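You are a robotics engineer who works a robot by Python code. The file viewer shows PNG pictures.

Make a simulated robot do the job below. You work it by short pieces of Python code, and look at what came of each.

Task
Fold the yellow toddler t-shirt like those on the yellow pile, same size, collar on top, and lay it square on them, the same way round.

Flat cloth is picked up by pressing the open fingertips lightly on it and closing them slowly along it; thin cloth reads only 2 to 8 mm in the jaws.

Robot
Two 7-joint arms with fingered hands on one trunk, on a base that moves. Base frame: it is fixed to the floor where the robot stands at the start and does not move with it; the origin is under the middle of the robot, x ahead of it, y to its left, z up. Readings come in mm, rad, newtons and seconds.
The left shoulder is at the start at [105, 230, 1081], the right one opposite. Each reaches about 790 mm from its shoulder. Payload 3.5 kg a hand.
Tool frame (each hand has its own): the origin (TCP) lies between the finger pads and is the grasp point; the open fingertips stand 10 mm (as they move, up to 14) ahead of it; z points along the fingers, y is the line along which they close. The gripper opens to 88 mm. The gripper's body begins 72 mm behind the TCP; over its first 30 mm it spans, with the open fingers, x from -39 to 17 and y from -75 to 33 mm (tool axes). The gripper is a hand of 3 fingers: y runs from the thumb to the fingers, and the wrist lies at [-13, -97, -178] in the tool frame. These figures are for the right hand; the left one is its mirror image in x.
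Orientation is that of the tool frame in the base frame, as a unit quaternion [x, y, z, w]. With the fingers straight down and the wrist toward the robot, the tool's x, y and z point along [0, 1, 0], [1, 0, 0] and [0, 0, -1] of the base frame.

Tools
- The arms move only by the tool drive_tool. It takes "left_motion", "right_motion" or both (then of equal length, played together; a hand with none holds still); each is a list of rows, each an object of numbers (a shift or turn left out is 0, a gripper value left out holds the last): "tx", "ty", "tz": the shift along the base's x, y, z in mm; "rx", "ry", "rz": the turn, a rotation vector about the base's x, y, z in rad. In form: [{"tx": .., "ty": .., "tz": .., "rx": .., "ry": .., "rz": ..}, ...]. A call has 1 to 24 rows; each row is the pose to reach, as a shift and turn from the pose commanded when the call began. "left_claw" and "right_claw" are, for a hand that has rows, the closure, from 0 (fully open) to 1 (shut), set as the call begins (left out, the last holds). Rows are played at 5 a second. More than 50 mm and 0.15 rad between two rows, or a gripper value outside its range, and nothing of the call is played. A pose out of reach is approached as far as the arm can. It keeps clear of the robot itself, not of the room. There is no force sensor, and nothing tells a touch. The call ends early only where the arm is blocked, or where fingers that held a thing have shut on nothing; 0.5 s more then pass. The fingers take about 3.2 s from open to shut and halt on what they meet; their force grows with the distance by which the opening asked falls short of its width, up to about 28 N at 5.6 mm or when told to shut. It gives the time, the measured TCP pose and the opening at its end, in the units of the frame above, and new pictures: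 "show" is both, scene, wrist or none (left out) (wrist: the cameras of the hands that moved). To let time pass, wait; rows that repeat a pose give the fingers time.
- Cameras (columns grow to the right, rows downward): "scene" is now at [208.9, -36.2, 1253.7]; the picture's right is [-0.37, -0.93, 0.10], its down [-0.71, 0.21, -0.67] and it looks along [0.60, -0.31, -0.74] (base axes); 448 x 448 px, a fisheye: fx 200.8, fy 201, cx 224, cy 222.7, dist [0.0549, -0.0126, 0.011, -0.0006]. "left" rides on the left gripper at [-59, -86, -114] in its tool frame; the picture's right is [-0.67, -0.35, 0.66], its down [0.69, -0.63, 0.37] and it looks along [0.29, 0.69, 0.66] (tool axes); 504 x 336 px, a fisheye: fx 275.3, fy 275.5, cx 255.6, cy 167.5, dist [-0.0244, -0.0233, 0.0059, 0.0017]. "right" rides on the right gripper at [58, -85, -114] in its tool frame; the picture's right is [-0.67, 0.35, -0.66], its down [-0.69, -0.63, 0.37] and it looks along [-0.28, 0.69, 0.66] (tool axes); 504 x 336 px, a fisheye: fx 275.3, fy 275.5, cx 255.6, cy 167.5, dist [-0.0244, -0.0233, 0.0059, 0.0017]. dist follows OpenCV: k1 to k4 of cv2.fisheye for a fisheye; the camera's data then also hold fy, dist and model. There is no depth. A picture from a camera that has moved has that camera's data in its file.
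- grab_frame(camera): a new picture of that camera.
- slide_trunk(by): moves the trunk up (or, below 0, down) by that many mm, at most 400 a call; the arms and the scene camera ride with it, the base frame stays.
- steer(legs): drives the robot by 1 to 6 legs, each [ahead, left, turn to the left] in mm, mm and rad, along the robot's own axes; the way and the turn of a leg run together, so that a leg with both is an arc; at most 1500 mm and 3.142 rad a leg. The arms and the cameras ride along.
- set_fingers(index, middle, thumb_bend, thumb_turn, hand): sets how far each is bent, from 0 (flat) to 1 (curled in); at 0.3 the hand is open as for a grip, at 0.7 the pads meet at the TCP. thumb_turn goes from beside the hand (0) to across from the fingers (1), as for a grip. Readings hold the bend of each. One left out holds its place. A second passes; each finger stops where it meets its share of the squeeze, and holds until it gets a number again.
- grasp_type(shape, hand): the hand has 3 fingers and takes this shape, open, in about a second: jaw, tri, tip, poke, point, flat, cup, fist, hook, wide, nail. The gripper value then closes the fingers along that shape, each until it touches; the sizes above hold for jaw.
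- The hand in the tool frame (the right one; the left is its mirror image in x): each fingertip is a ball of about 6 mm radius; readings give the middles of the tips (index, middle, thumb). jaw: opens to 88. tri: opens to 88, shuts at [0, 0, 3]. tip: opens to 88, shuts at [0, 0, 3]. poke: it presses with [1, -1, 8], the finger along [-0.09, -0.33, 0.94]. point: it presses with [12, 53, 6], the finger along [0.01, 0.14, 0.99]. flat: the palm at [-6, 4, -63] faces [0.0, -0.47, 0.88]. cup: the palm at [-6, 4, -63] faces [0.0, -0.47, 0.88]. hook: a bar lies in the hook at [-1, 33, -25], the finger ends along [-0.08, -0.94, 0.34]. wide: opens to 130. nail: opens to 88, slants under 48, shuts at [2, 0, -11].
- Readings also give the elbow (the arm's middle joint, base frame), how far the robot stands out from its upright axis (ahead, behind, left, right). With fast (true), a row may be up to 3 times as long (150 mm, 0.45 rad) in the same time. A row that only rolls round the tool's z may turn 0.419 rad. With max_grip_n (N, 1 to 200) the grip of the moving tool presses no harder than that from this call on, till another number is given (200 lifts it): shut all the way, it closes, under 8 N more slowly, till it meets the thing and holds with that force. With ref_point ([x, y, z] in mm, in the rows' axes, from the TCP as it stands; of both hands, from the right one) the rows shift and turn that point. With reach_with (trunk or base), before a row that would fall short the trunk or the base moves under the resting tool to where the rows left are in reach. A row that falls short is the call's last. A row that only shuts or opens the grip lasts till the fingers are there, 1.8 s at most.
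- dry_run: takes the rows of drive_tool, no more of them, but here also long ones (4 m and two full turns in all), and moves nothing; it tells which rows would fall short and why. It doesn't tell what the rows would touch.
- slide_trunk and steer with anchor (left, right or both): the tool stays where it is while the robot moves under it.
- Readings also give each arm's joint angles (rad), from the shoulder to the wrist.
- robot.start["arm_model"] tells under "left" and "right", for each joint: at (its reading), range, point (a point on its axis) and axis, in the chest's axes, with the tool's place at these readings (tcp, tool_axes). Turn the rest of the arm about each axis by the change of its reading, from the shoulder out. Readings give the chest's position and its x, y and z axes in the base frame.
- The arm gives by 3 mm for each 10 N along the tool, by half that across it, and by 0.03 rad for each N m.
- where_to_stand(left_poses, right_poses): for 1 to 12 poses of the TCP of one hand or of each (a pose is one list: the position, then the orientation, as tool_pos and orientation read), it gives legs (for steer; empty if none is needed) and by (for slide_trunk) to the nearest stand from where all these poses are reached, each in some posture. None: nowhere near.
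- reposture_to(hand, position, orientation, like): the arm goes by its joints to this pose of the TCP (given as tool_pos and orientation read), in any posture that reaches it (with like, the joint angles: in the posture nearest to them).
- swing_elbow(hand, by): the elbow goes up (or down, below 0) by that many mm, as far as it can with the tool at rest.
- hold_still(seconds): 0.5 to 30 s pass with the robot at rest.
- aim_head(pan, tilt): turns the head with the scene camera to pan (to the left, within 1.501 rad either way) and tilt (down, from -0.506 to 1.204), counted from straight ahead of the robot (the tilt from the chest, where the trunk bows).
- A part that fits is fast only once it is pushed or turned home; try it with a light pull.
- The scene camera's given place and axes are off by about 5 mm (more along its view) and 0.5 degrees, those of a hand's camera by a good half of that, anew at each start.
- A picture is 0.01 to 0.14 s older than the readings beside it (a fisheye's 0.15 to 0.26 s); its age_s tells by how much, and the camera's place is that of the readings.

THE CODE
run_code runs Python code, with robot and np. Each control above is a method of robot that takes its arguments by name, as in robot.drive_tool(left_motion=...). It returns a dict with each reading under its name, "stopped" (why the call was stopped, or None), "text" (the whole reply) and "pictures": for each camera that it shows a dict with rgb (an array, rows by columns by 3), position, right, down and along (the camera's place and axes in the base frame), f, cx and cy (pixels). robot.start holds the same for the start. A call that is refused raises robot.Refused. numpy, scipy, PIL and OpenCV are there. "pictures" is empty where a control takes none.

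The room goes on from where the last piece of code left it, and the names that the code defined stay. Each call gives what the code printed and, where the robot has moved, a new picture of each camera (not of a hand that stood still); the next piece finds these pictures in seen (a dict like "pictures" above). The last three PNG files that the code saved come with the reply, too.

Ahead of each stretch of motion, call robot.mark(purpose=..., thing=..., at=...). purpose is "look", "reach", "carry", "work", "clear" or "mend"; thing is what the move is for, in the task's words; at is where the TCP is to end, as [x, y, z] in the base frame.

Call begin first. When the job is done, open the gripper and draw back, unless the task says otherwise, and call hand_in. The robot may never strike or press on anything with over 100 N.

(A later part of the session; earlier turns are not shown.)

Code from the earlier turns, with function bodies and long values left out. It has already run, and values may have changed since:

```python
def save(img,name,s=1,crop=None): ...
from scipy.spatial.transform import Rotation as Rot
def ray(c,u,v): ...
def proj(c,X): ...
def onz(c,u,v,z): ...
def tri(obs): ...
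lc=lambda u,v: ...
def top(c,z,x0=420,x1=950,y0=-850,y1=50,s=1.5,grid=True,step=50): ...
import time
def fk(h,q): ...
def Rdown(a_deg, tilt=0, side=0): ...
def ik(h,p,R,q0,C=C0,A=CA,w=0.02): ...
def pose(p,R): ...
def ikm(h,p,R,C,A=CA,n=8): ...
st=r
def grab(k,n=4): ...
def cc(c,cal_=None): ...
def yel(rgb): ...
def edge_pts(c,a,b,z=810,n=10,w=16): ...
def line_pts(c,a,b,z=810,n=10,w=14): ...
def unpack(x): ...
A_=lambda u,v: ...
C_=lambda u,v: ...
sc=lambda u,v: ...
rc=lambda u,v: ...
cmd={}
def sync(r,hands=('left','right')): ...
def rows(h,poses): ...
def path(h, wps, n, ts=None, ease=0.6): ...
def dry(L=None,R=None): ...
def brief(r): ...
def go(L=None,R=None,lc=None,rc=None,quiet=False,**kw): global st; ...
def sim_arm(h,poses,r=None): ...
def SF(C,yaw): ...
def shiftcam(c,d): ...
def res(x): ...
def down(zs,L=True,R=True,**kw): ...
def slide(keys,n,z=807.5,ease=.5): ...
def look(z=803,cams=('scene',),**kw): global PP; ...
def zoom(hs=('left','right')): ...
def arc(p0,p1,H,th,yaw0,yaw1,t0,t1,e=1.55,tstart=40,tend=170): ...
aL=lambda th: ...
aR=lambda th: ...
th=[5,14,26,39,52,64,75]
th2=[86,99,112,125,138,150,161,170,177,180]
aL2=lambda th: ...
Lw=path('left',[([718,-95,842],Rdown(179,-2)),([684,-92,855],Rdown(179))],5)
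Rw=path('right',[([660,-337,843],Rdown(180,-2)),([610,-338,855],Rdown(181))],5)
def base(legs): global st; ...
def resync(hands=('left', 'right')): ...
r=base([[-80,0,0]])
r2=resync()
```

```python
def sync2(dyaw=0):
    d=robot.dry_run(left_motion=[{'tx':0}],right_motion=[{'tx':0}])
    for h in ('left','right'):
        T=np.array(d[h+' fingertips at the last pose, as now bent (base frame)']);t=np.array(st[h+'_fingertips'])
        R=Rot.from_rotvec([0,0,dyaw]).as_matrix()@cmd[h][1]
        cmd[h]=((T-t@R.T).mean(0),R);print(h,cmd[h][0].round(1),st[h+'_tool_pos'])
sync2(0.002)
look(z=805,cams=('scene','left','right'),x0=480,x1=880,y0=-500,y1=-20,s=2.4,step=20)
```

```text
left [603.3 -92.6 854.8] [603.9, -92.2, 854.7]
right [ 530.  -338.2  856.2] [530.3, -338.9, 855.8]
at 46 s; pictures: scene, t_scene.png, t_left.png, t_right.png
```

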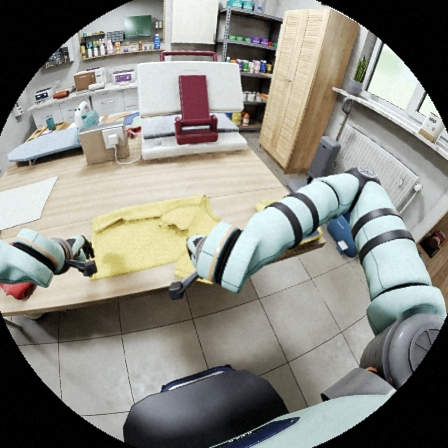

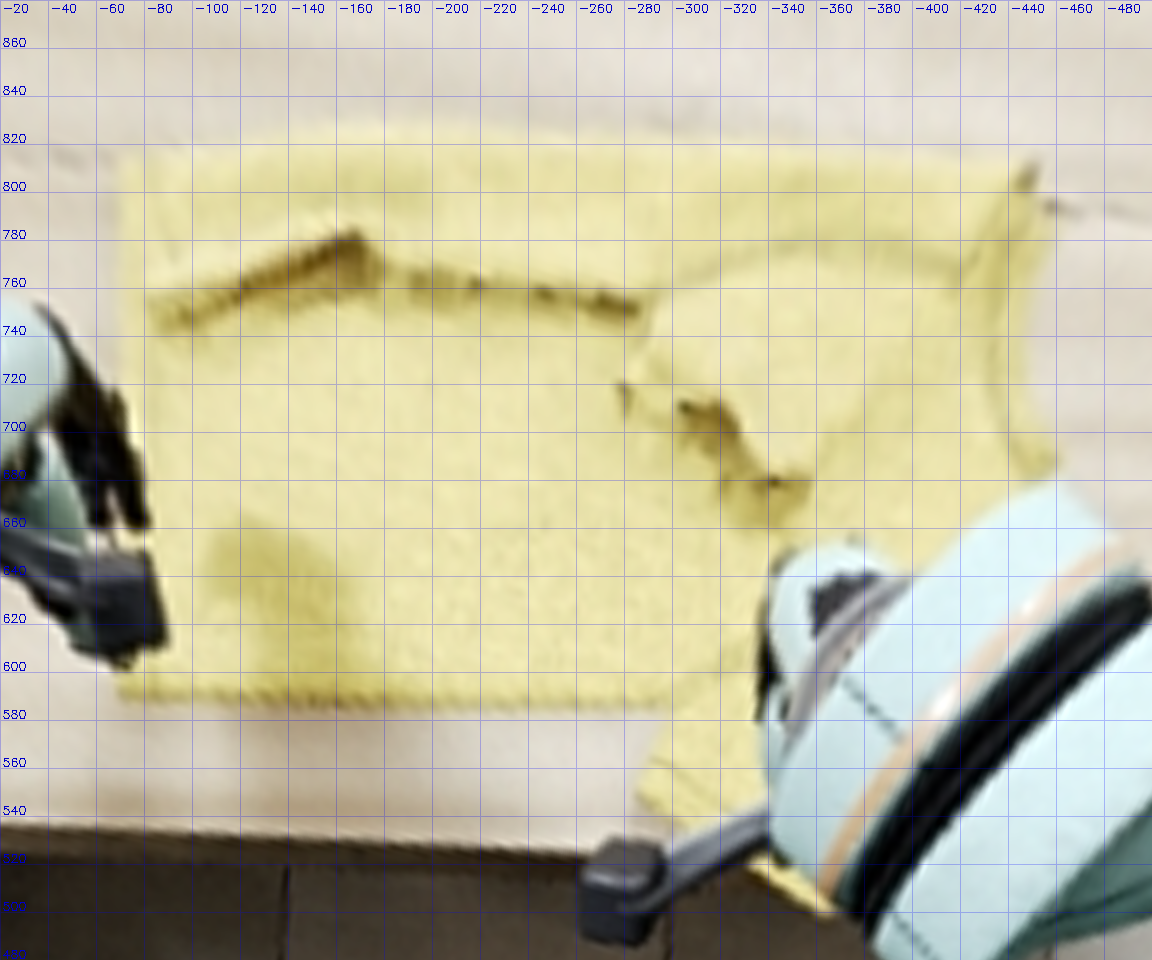

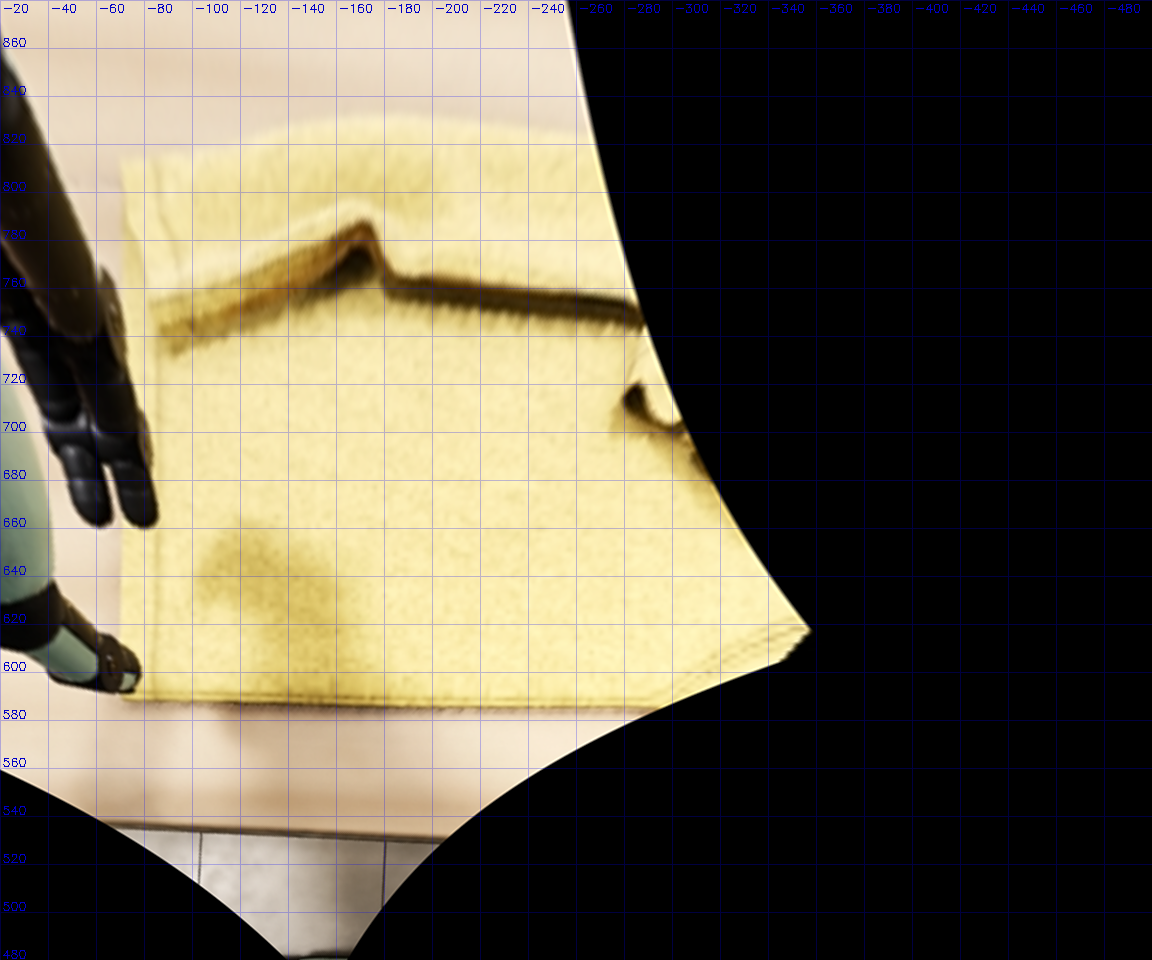

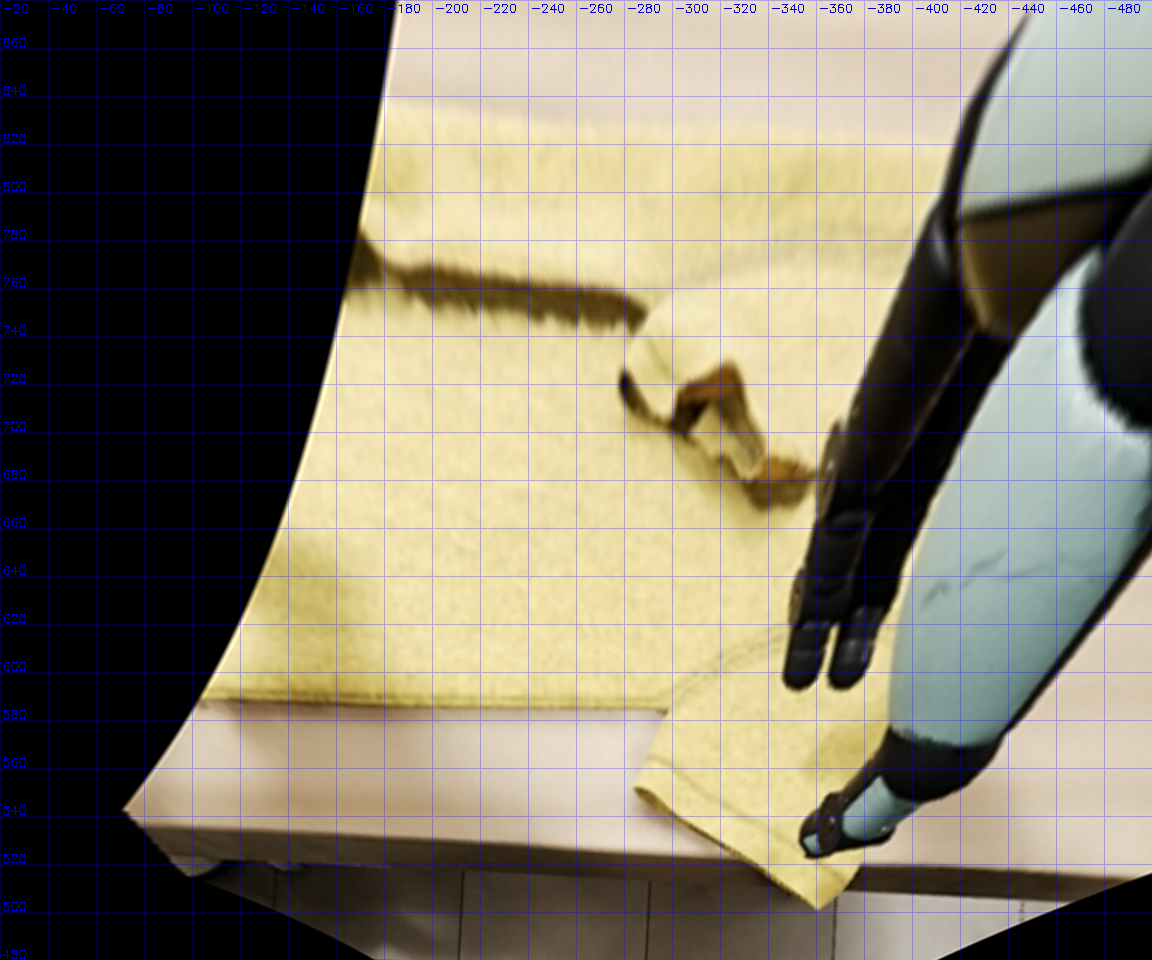

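```python
RL=Rdown(179,3);RR=Rdown(181,4)
Lw=path('left',[([600.5,-90,809],RL)],5);Rw=path('right',[([531,-338,808.5],RR)],5)
Lc=[(np.array([x,-90,809.]),RL) for x in (603,606,609,612,614,615,615)]
Rc=[(np.array([x,-338,809.]),RR) for x in (534,537,540,543,546,548,548)]
aL=lambda th:arc([615,-90,812],[668,-87,824],28,th,179,179,3,-36)
aR=lambda th:arc([548,-338,812],[712,-336,825],80,th,181,179,4,-32)
dry(Lw+Lc[-1:]+aL(th+th2),Rw+Rc[-1:]+aR(th+th2));sim_arm('right',Rw+Rc[-1:]+aR(th+th2))
r=go(Lw,Rw,lc=.66)
r=go(Lc,Rc,lc=1,rc=1);print(r['left_fingertips'],r['right_fingertips']);zoom()
```

```text
DRY every row is in reach
left fingertips at the last pose, as now bent (base frame): [[686.0, -92.0, 808.0], [687.0, -78.0, 807.0], [647.0, -86.0, 837.0]]
right fingertips at the last pose, as now bent (base frame): [[731.0, -332.0, 809.0], [731.0, -346.0, 809.0], [689.0, -336.0, 836.0]]
right (err,elbow z) [(0, 1060), (0, 1051), (0, 1040), (0, 1030), (0, 1024), (0, 1025), (0, 1032), (0, 1040), (0, 1050), (0, 1058), (0, 1068), (0, 1075), (0, 1081), (0, 1088), (0, 1086), (0, 1080), (0, 1073), (0, 1066), (0, 1058), (0, 1051), (0, 1045), (0, 1039), (0, 1037)] [ 1.63  0.62 -1.21  1.07  1.97 -1.79  1.36]
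t 47.4 stopped None
left [600.6, -89.5, 811.6] err [0.1 0.5 2.6] [-0.002 -0.001 -0.002] w 28.5 bend [0.57, 0.57, 0.57, 1.0] elb [444.0, 169.0, 1131.0]
right [530.8, -339.2, 809.5] err [-0.2 -1.2  1. ] [-0.005 -0.002 -0.005] w 37.8 bend [0.53, 0.52, 0.53, 1.0] elb [459.0, -633.0, 1027.0]
["left joints allow a turn about the tool's z of: [1.047, -0.698]", "right joints allow a turn about the tool's z of: [0.175, -1.222]"]
t 49.3 stopped None
left [614.7, -89.6, 811.6] err [-0.3  0.4  2.6] [-0.001  0.    -0.004] w 0.0 bend [0.71, 0.72, 0.69, 1.0] elb [446.0, 167.0, 1130.0]
right [547.2, -338.4, 811.0] err [-0.8 -0.4  2. ] [-0.006  0.002 -0.004] w 10.2 bend [0.7, 0.71, 0.56, 1.0] elb [459.0, -635.0, 1029.0]
["left joints allow a turn about the tool's z of: [1.047, -0.698]", "right joints allow a turn about the tool's z of: [0.349, -1.222]"]
[[-6.2, 1.0, 3.4], [8.4, 1.4, 2.1], [-0.8, -9.2, 3.6]] [[6.4, 5.1, 2.5], [-9.0, 3.0, 3.3], [0.1, -23.6, 2.9]]
at 52 s; pictures: scene, right, left, z_left.png, z_right.png
```

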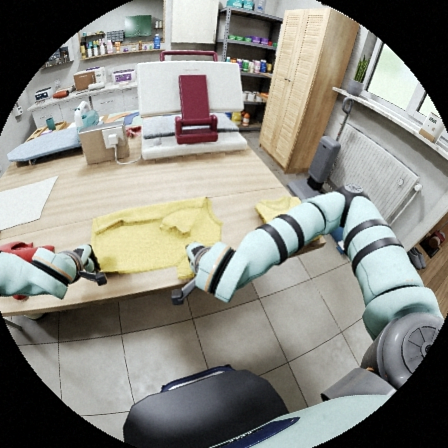

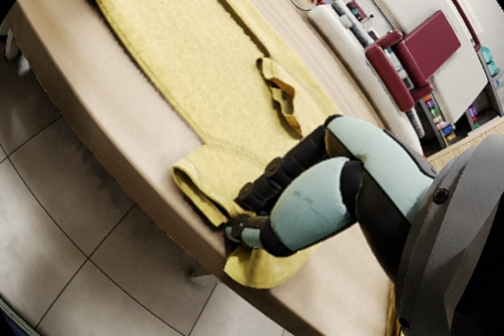

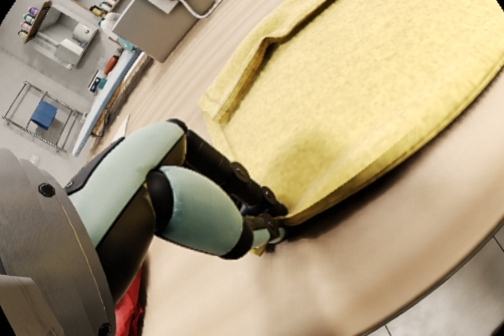

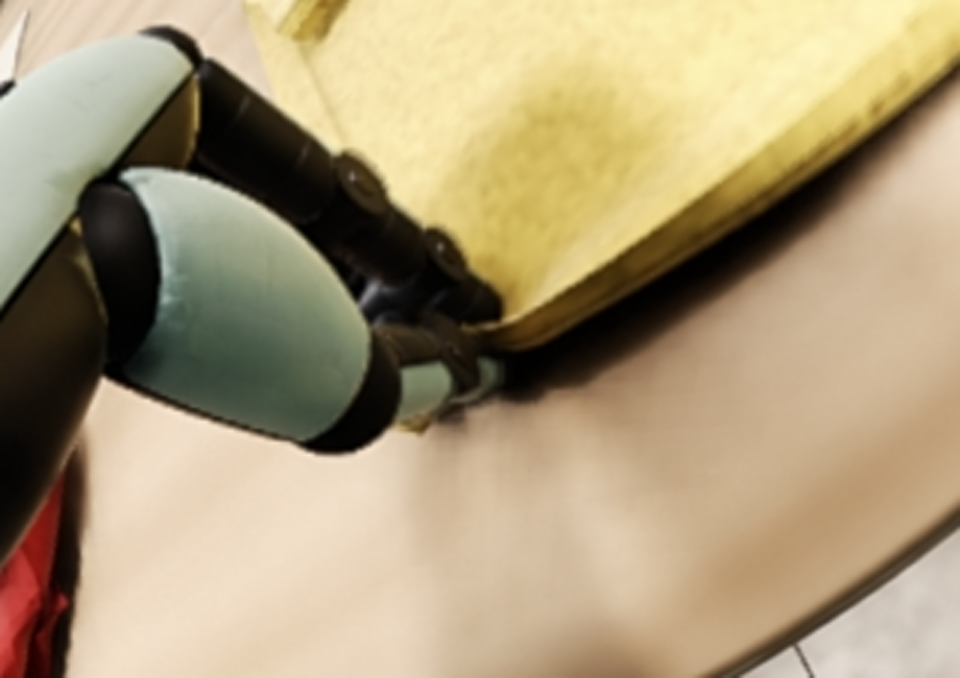

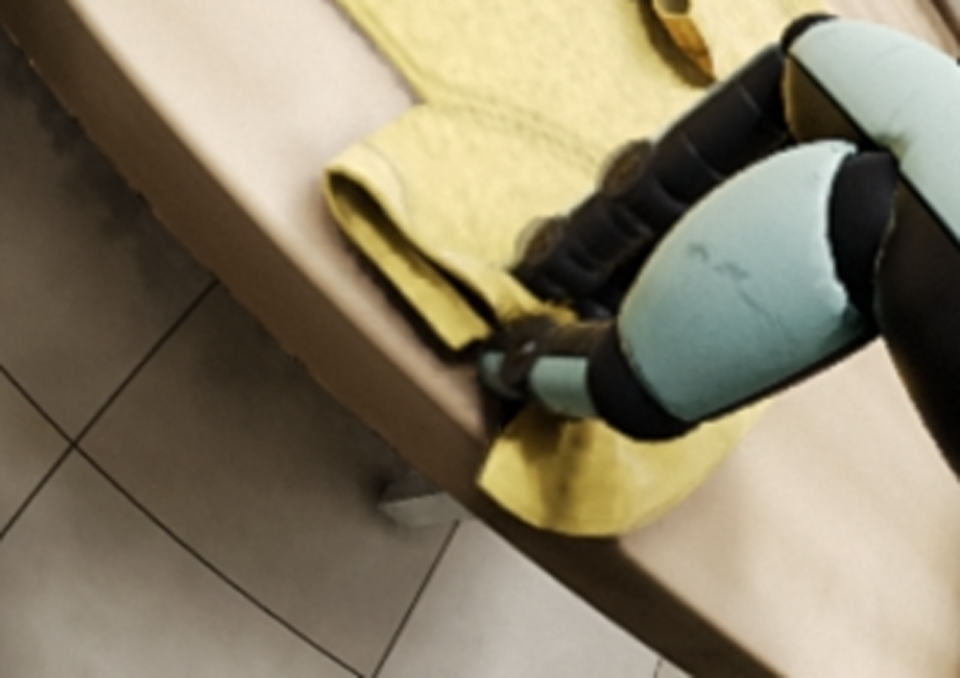

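```python
g=robot.grab_frame(camera='right');print(g.keys())
c=grab('right',3);save(c['rgb'],'z.png',6,(180,150,330,300))
```

```text
dict_keys(['stopped', 'text', 'taken', 'pictures'])
at 57 s; pictures: z.png
```

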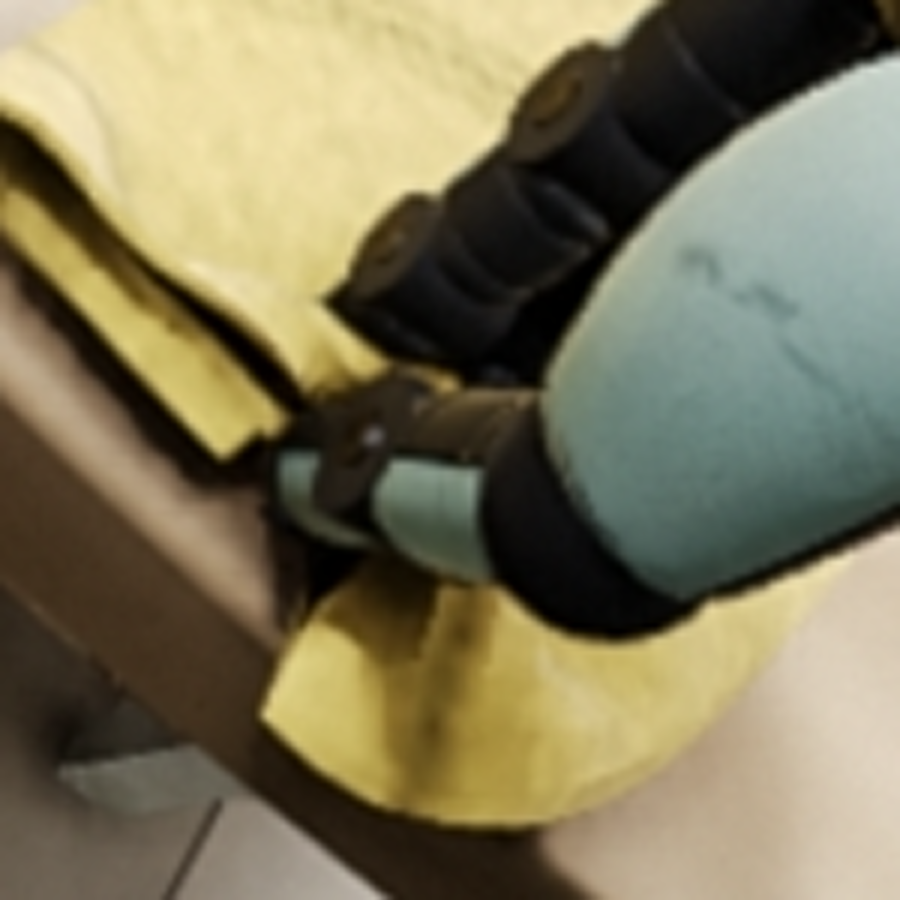

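```python
robot.mark(purpose="work",thing="fold the near side of the yellow t-shirt in",at=[712,-336,825])
th=[2,8,18,31,46,61,75]
r=go(aL(th),aR(th));print(r['right_fingertips']);zoom()
save(grab('scene')['rgb'],'c.png',5,(60,160,280,330))
```

```text
t 60.3 stopped None
left [635.4, -88.2, 842.6] err [0.5 0.7 0.2] [ 0.     0.001 -0.004] w 0.0 bend [0.71, 0.71, 0.7, 1.0] elb [443.0, 156.0, 1162.0]
right [609.8, -337.5, 890.2] err [ 0.1 -0.3 -0.6] [-0.003 -0.003 -0.004] w 0.0 bend [0.72, 0.73, 0.64, 1.0] elb [463.0, -630.0, 1087.0]
["left joints allow a turn about the tool's z of: [2.269, -1.745]", "right joints allow a turn about the tool's z of: [1.571, -2.269]"]
[[4.9, -1.6, 1.4], [-8.7, -2.7, 3.0], [-1.2, -12.5, 2.2]]
at 65 s; pictures: scene, right, left, z_left.png, z_right.png, c.png
```

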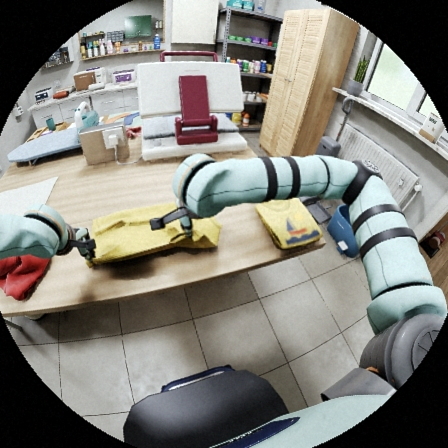

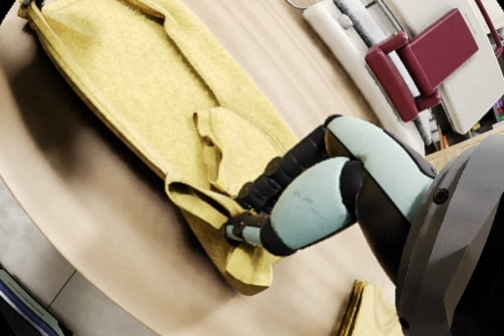

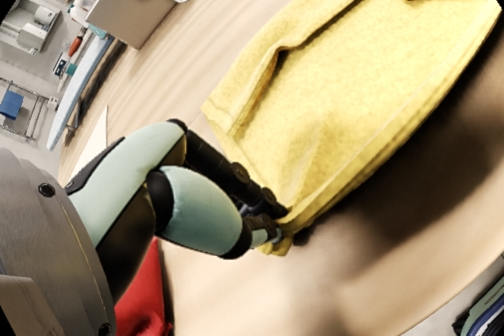

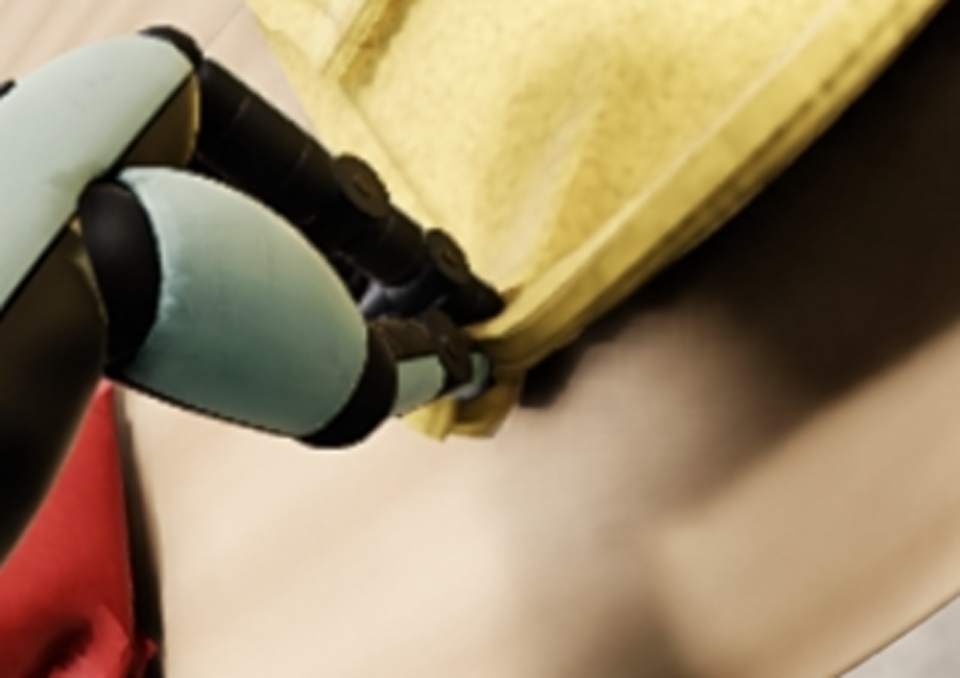

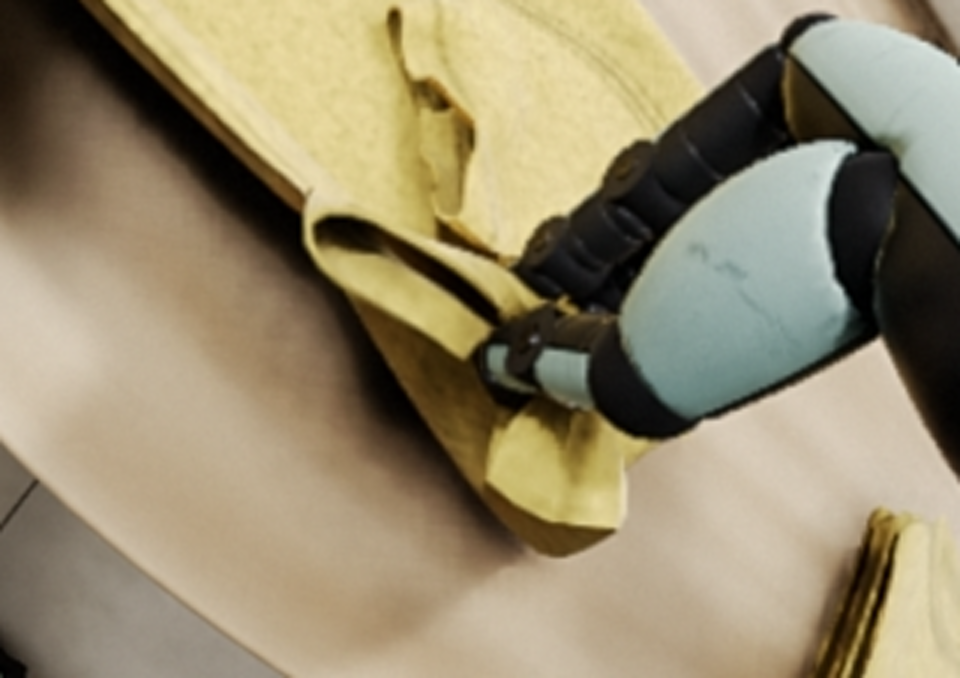

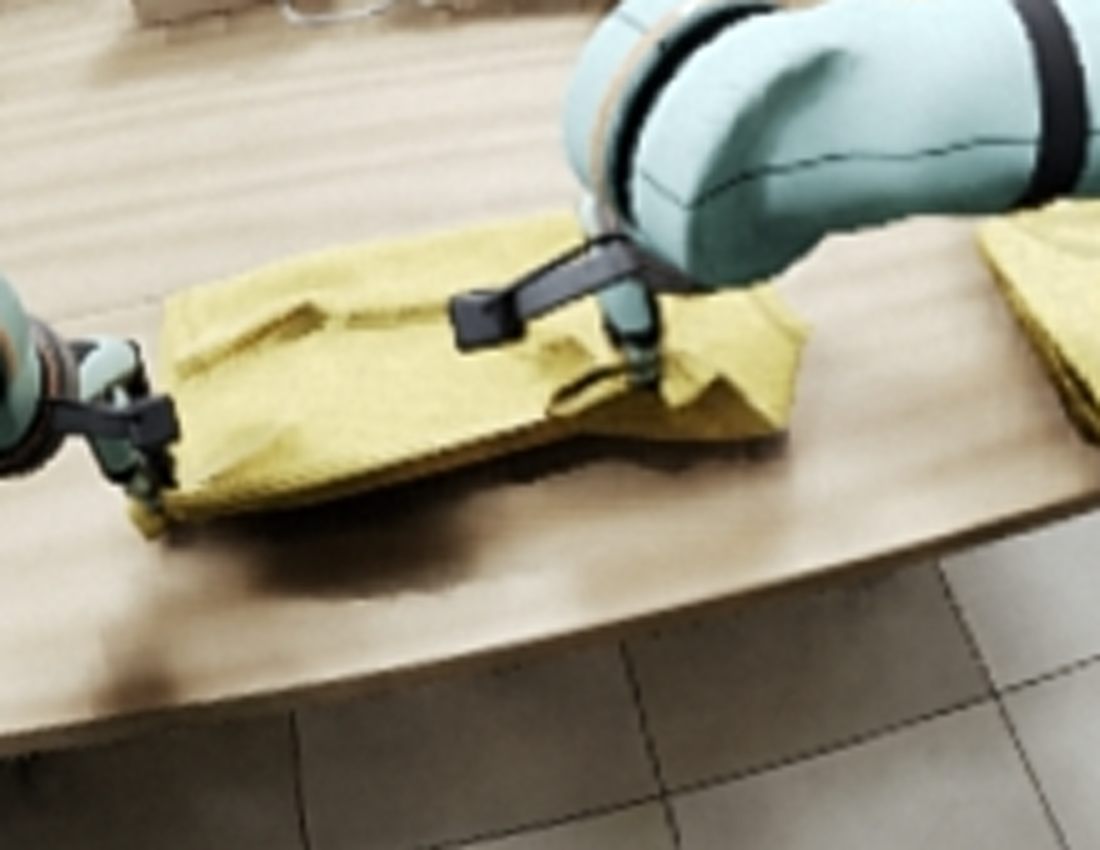

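```python
aL=lambda th:arc([615,-90,812],[668,-87,825],30,th,179,179,3,-36)
aR=lambda th:arc([548,-338,812],[708,-336,828],80,th,181,179,4,-32)
r=go(aL(th2),aR(th2));zoom()
look(z=807,x0=560,x1=880,y0=-500,y1=-20,s=2.4,step=20)
```

```text
t 71.2 stopped None
left [668.5, -86.8, 824.9] err [ 0.5  0.2 -0.1] [-0.005 -0.001 -0.006] w 0.0 bend [0.71, 0.7, 0.72, 1.0] elb [482.0, 101.0, 1126.0]
right [707.8, -336.2, 828.1] err [-0.2 -0.2  0.1] [-0.008 -0.004 -0.004] w 0.0 bend [0.72, 0.72, 0.64, 1.0] elb [499.0, -538.0, 1044.0]
["left joints allow a turn about the tool's z of: [1.571, -1.222]", "right joints allow a turn about the tool's z of: [1.047, -1.222]"]
at 71 s; pictures: scene, right, left, z_left.png, z_right.png, t_scene.png
```

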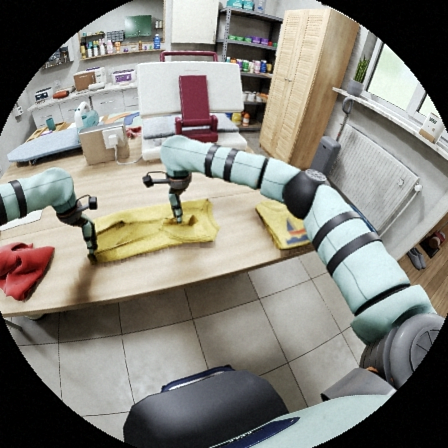

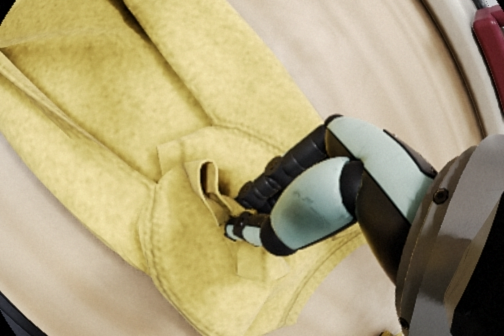

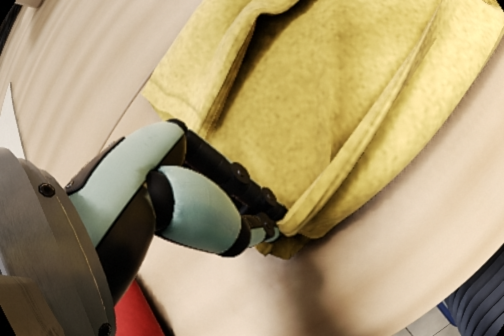

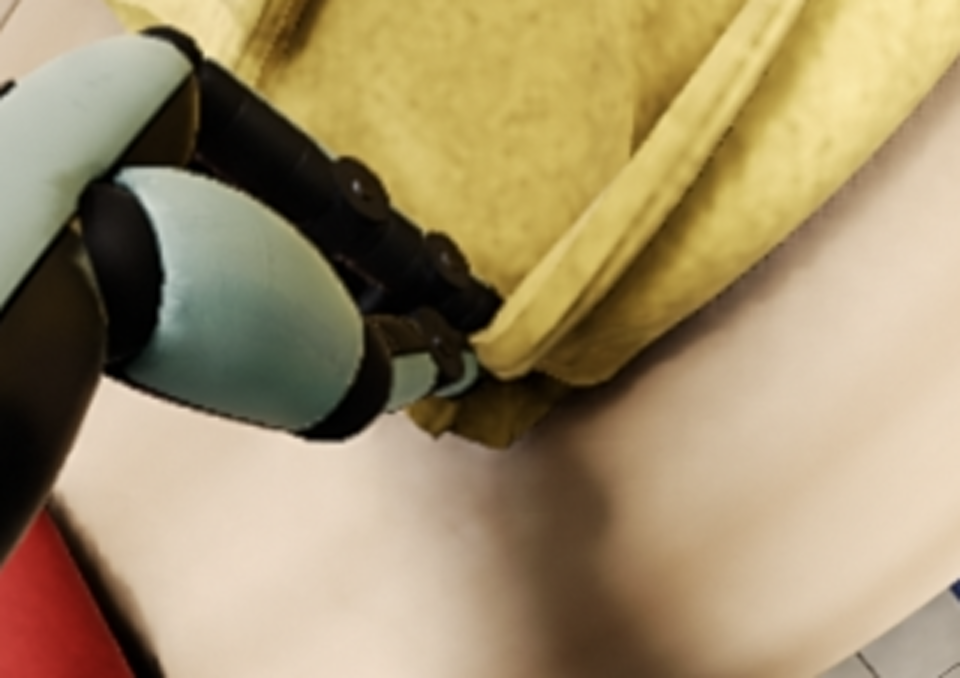

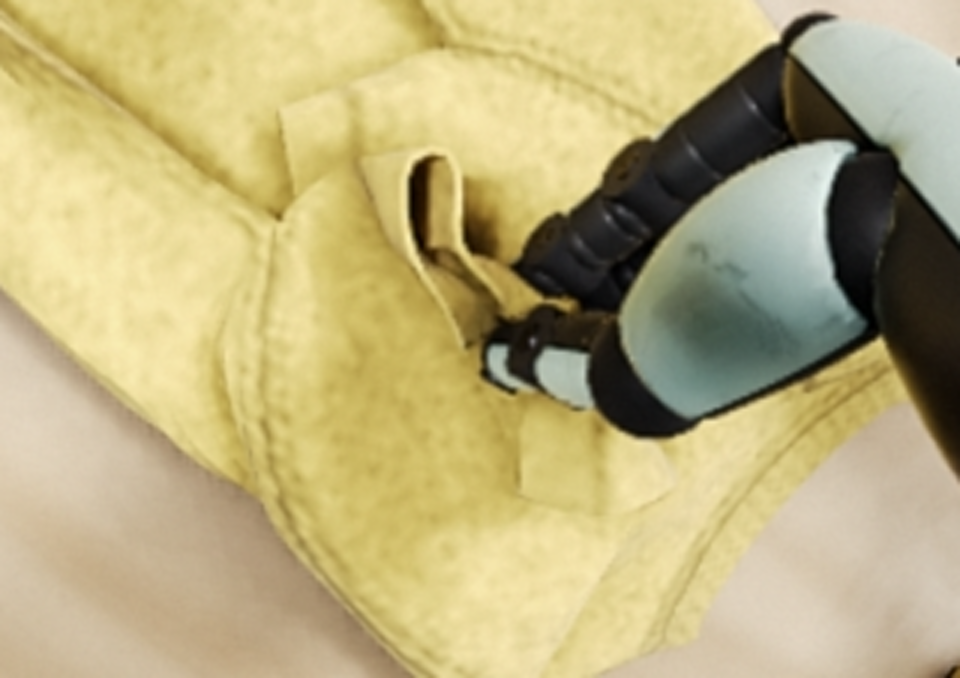

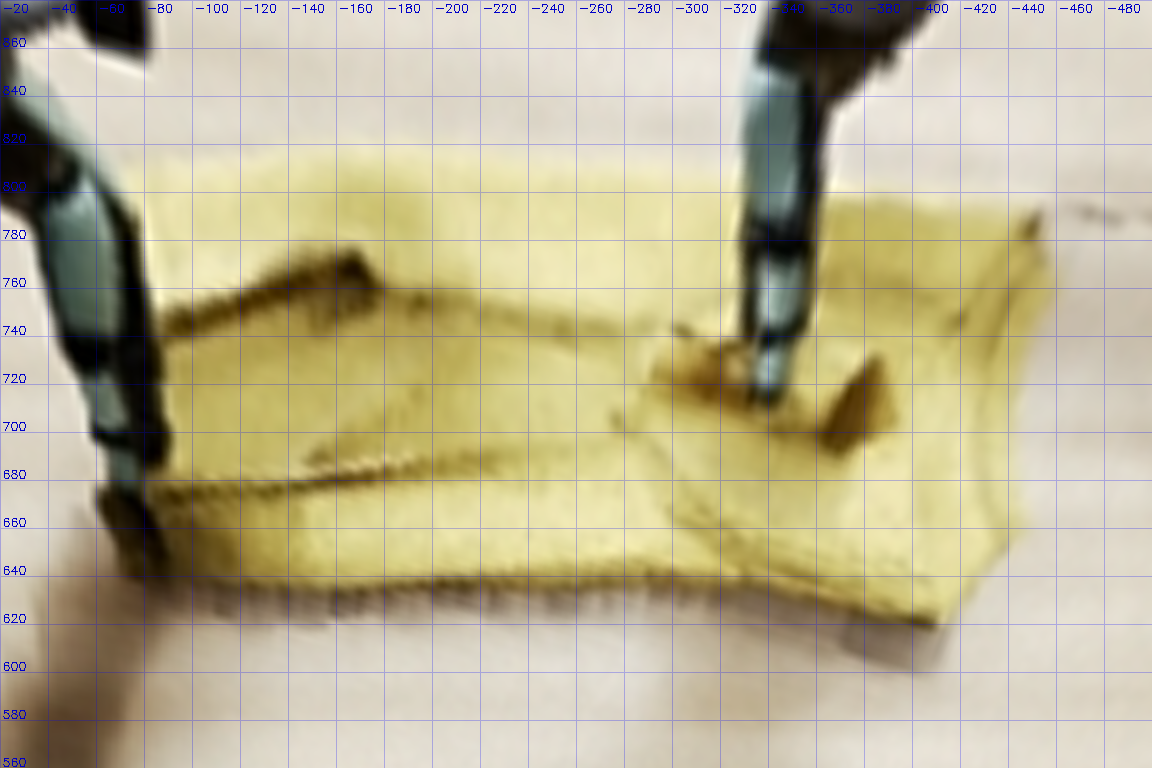

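```python
Lw=path('left',[([674,-88,824],Rdown(179,-38))],3)
Rw=path('right',[([717,-325,828],Rdown(179,-34))],3)
r=go(Lw,Rw)
look(z=807,cams=('scene','left','right'),x0=560,x1=880,y0=-500,y1=-20,s=2.4,step=20)
```

```text
t 72.5 stopped None
left [674.6, -87.8, 823.9] err [ 0.6  0.2 -0.1] [-0.005 -0.    -0.006] w 0.0 bend [0.71, 0.7, 0.71, 1.0] elb [487.0, 91.0, 1119.0]
right [716.7, -325.4, 828.1] err [-0.3 -0.4  0.1] [-0.007  0.001 -0.004] w 0.0 bend [0.72, 0.72, 0.64, 1.0] elb [503.0, -513.0, 1043.0]
["left joints allow a turn about the tool's z of: [1.396, -1.222]", "right joints allow a turn about the tool's z of: [0.698, -1.047]"]
at 72 s; pictures: scene, right, left, t_scene.png, t_left.png, t_right.png
```

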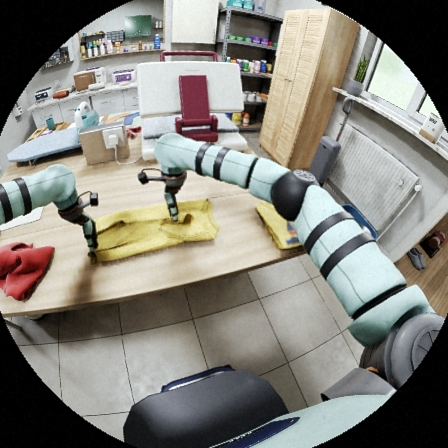

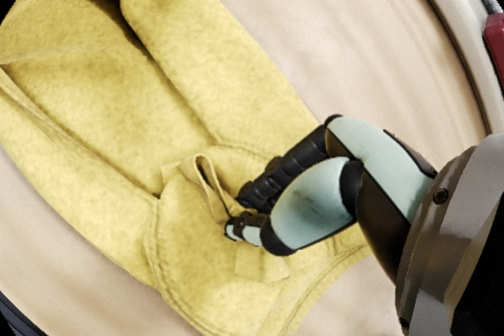

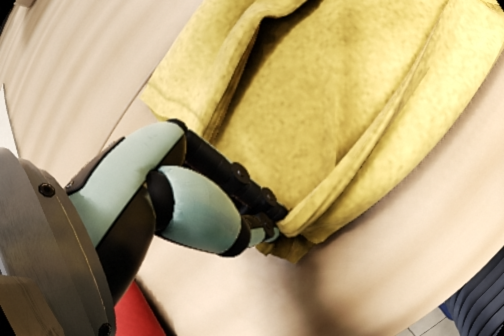

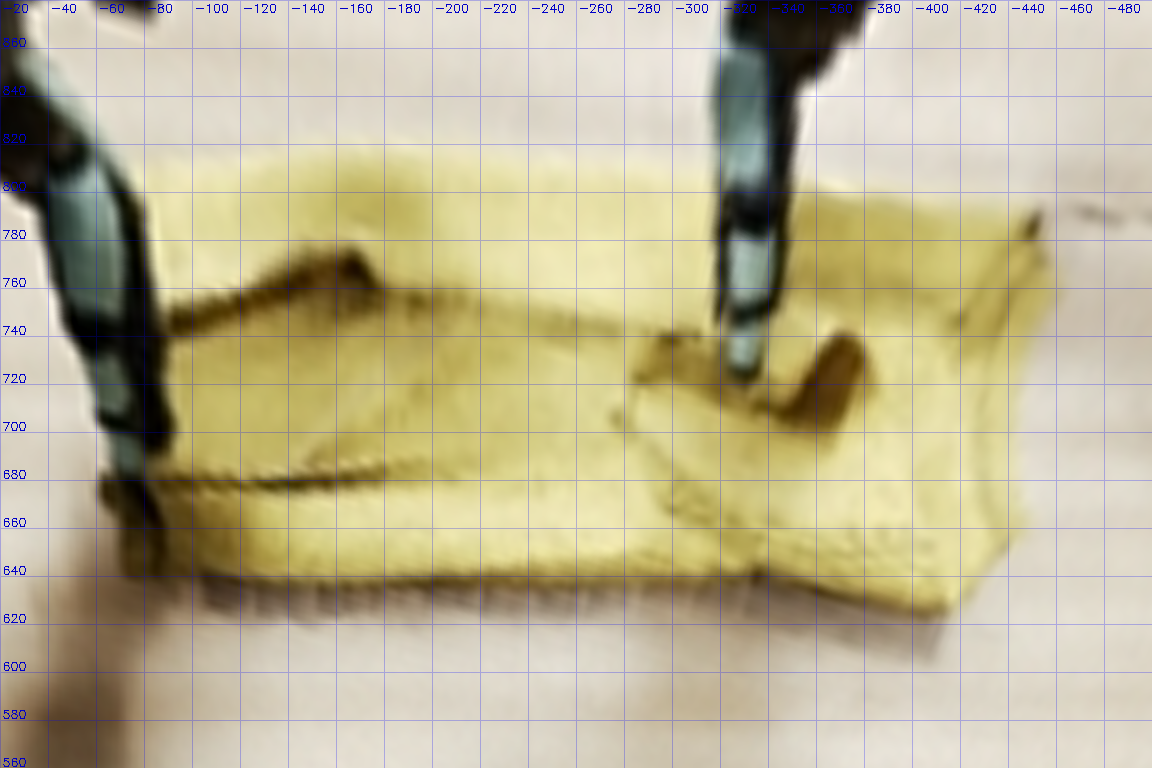

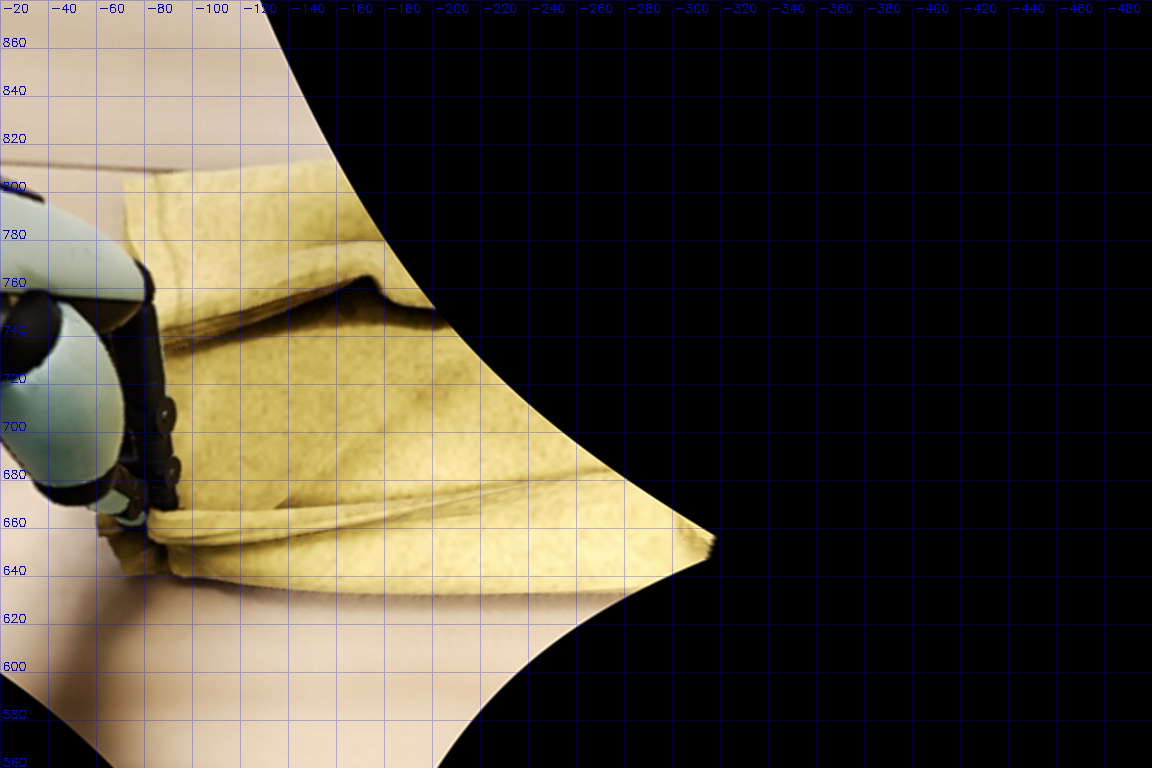

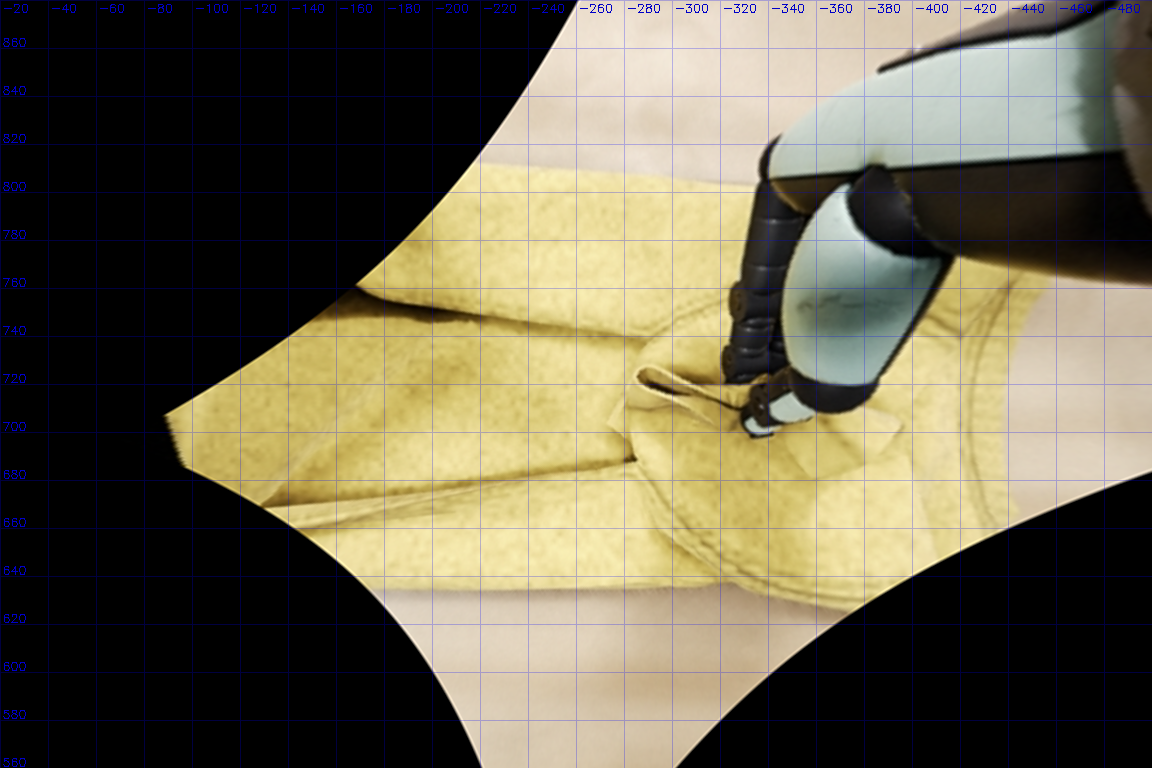

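```python
Lw=path('left',[([696,-90,823],Rdown(179,-8))],6,ease=.3)
Rw=path('right',[([738,-326,827],Rdown(179,-6))],6,ease=.3)
r=go(Lw,Rw,lc=.68,rc=.68)
Lw=path('left',[([712,-91,822],Rdown(179,4)),([735,-92,822],Rdown(179,6))],7,ease=.3)
Rw=path('right',[([756,-335,825.5],Rdown(179,6)),([785,-350,825.5],Rdown(179,8))],7,ease=.3)
r=go(Lw,Rw)
look(z=807,x0=560,x1=880,y0=-500,y1=-20,s=2.4,step=20);zoom()
```

```text
t 73.9 stopped None
left [696.1, -89.4, 823.7] err [0.1 0.6 0.7] [-0.006  0.003 -0.009] w 29.1 bend [0.57, 0.57, 0.56, 1.0] elb [465.0, 130.0, 1146.0]
right [737.0, -326.3, 826.4] err [-1.  -0.3 -0.6] [-0.005  0.004 -0.005] w 29.0 bend [0.57, 0.57, 0.57, 1.0] elb [490.0, -571.0, 1037.0]
["left joints allow a turn about the tool's z of: [2.094, -1.745]", "right joints allow a turn about the tool's z of: [1.396, -1.745]"]
t 75.8 stopped None
left [736.0, -91.3, 822.5] err [1.  0.7 0.5] [-0.003  0.001 -0.008] w 29.0 bend [0.57, 0.57, 0.57, 1.0] elb [469.0, 130.0, 1130.0]
right [784.1, -350.7, 825.5] err [-0.9 -0.7  0. ] [ 0.     0.002 -0.004] w 29.0 bend [0.57, 0.57, 0.57, 1.0] elb [483.0, -586.0, 1022.0]
["left joints allow a turn about the tool's z of: [0.524, -1.745]", "right joints allow a turn about the tool's z of: [1.396, -1.745]"]
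at 76 s; pictures: scene, right, left, t_scene.png, z_left.png, z_right.png
```

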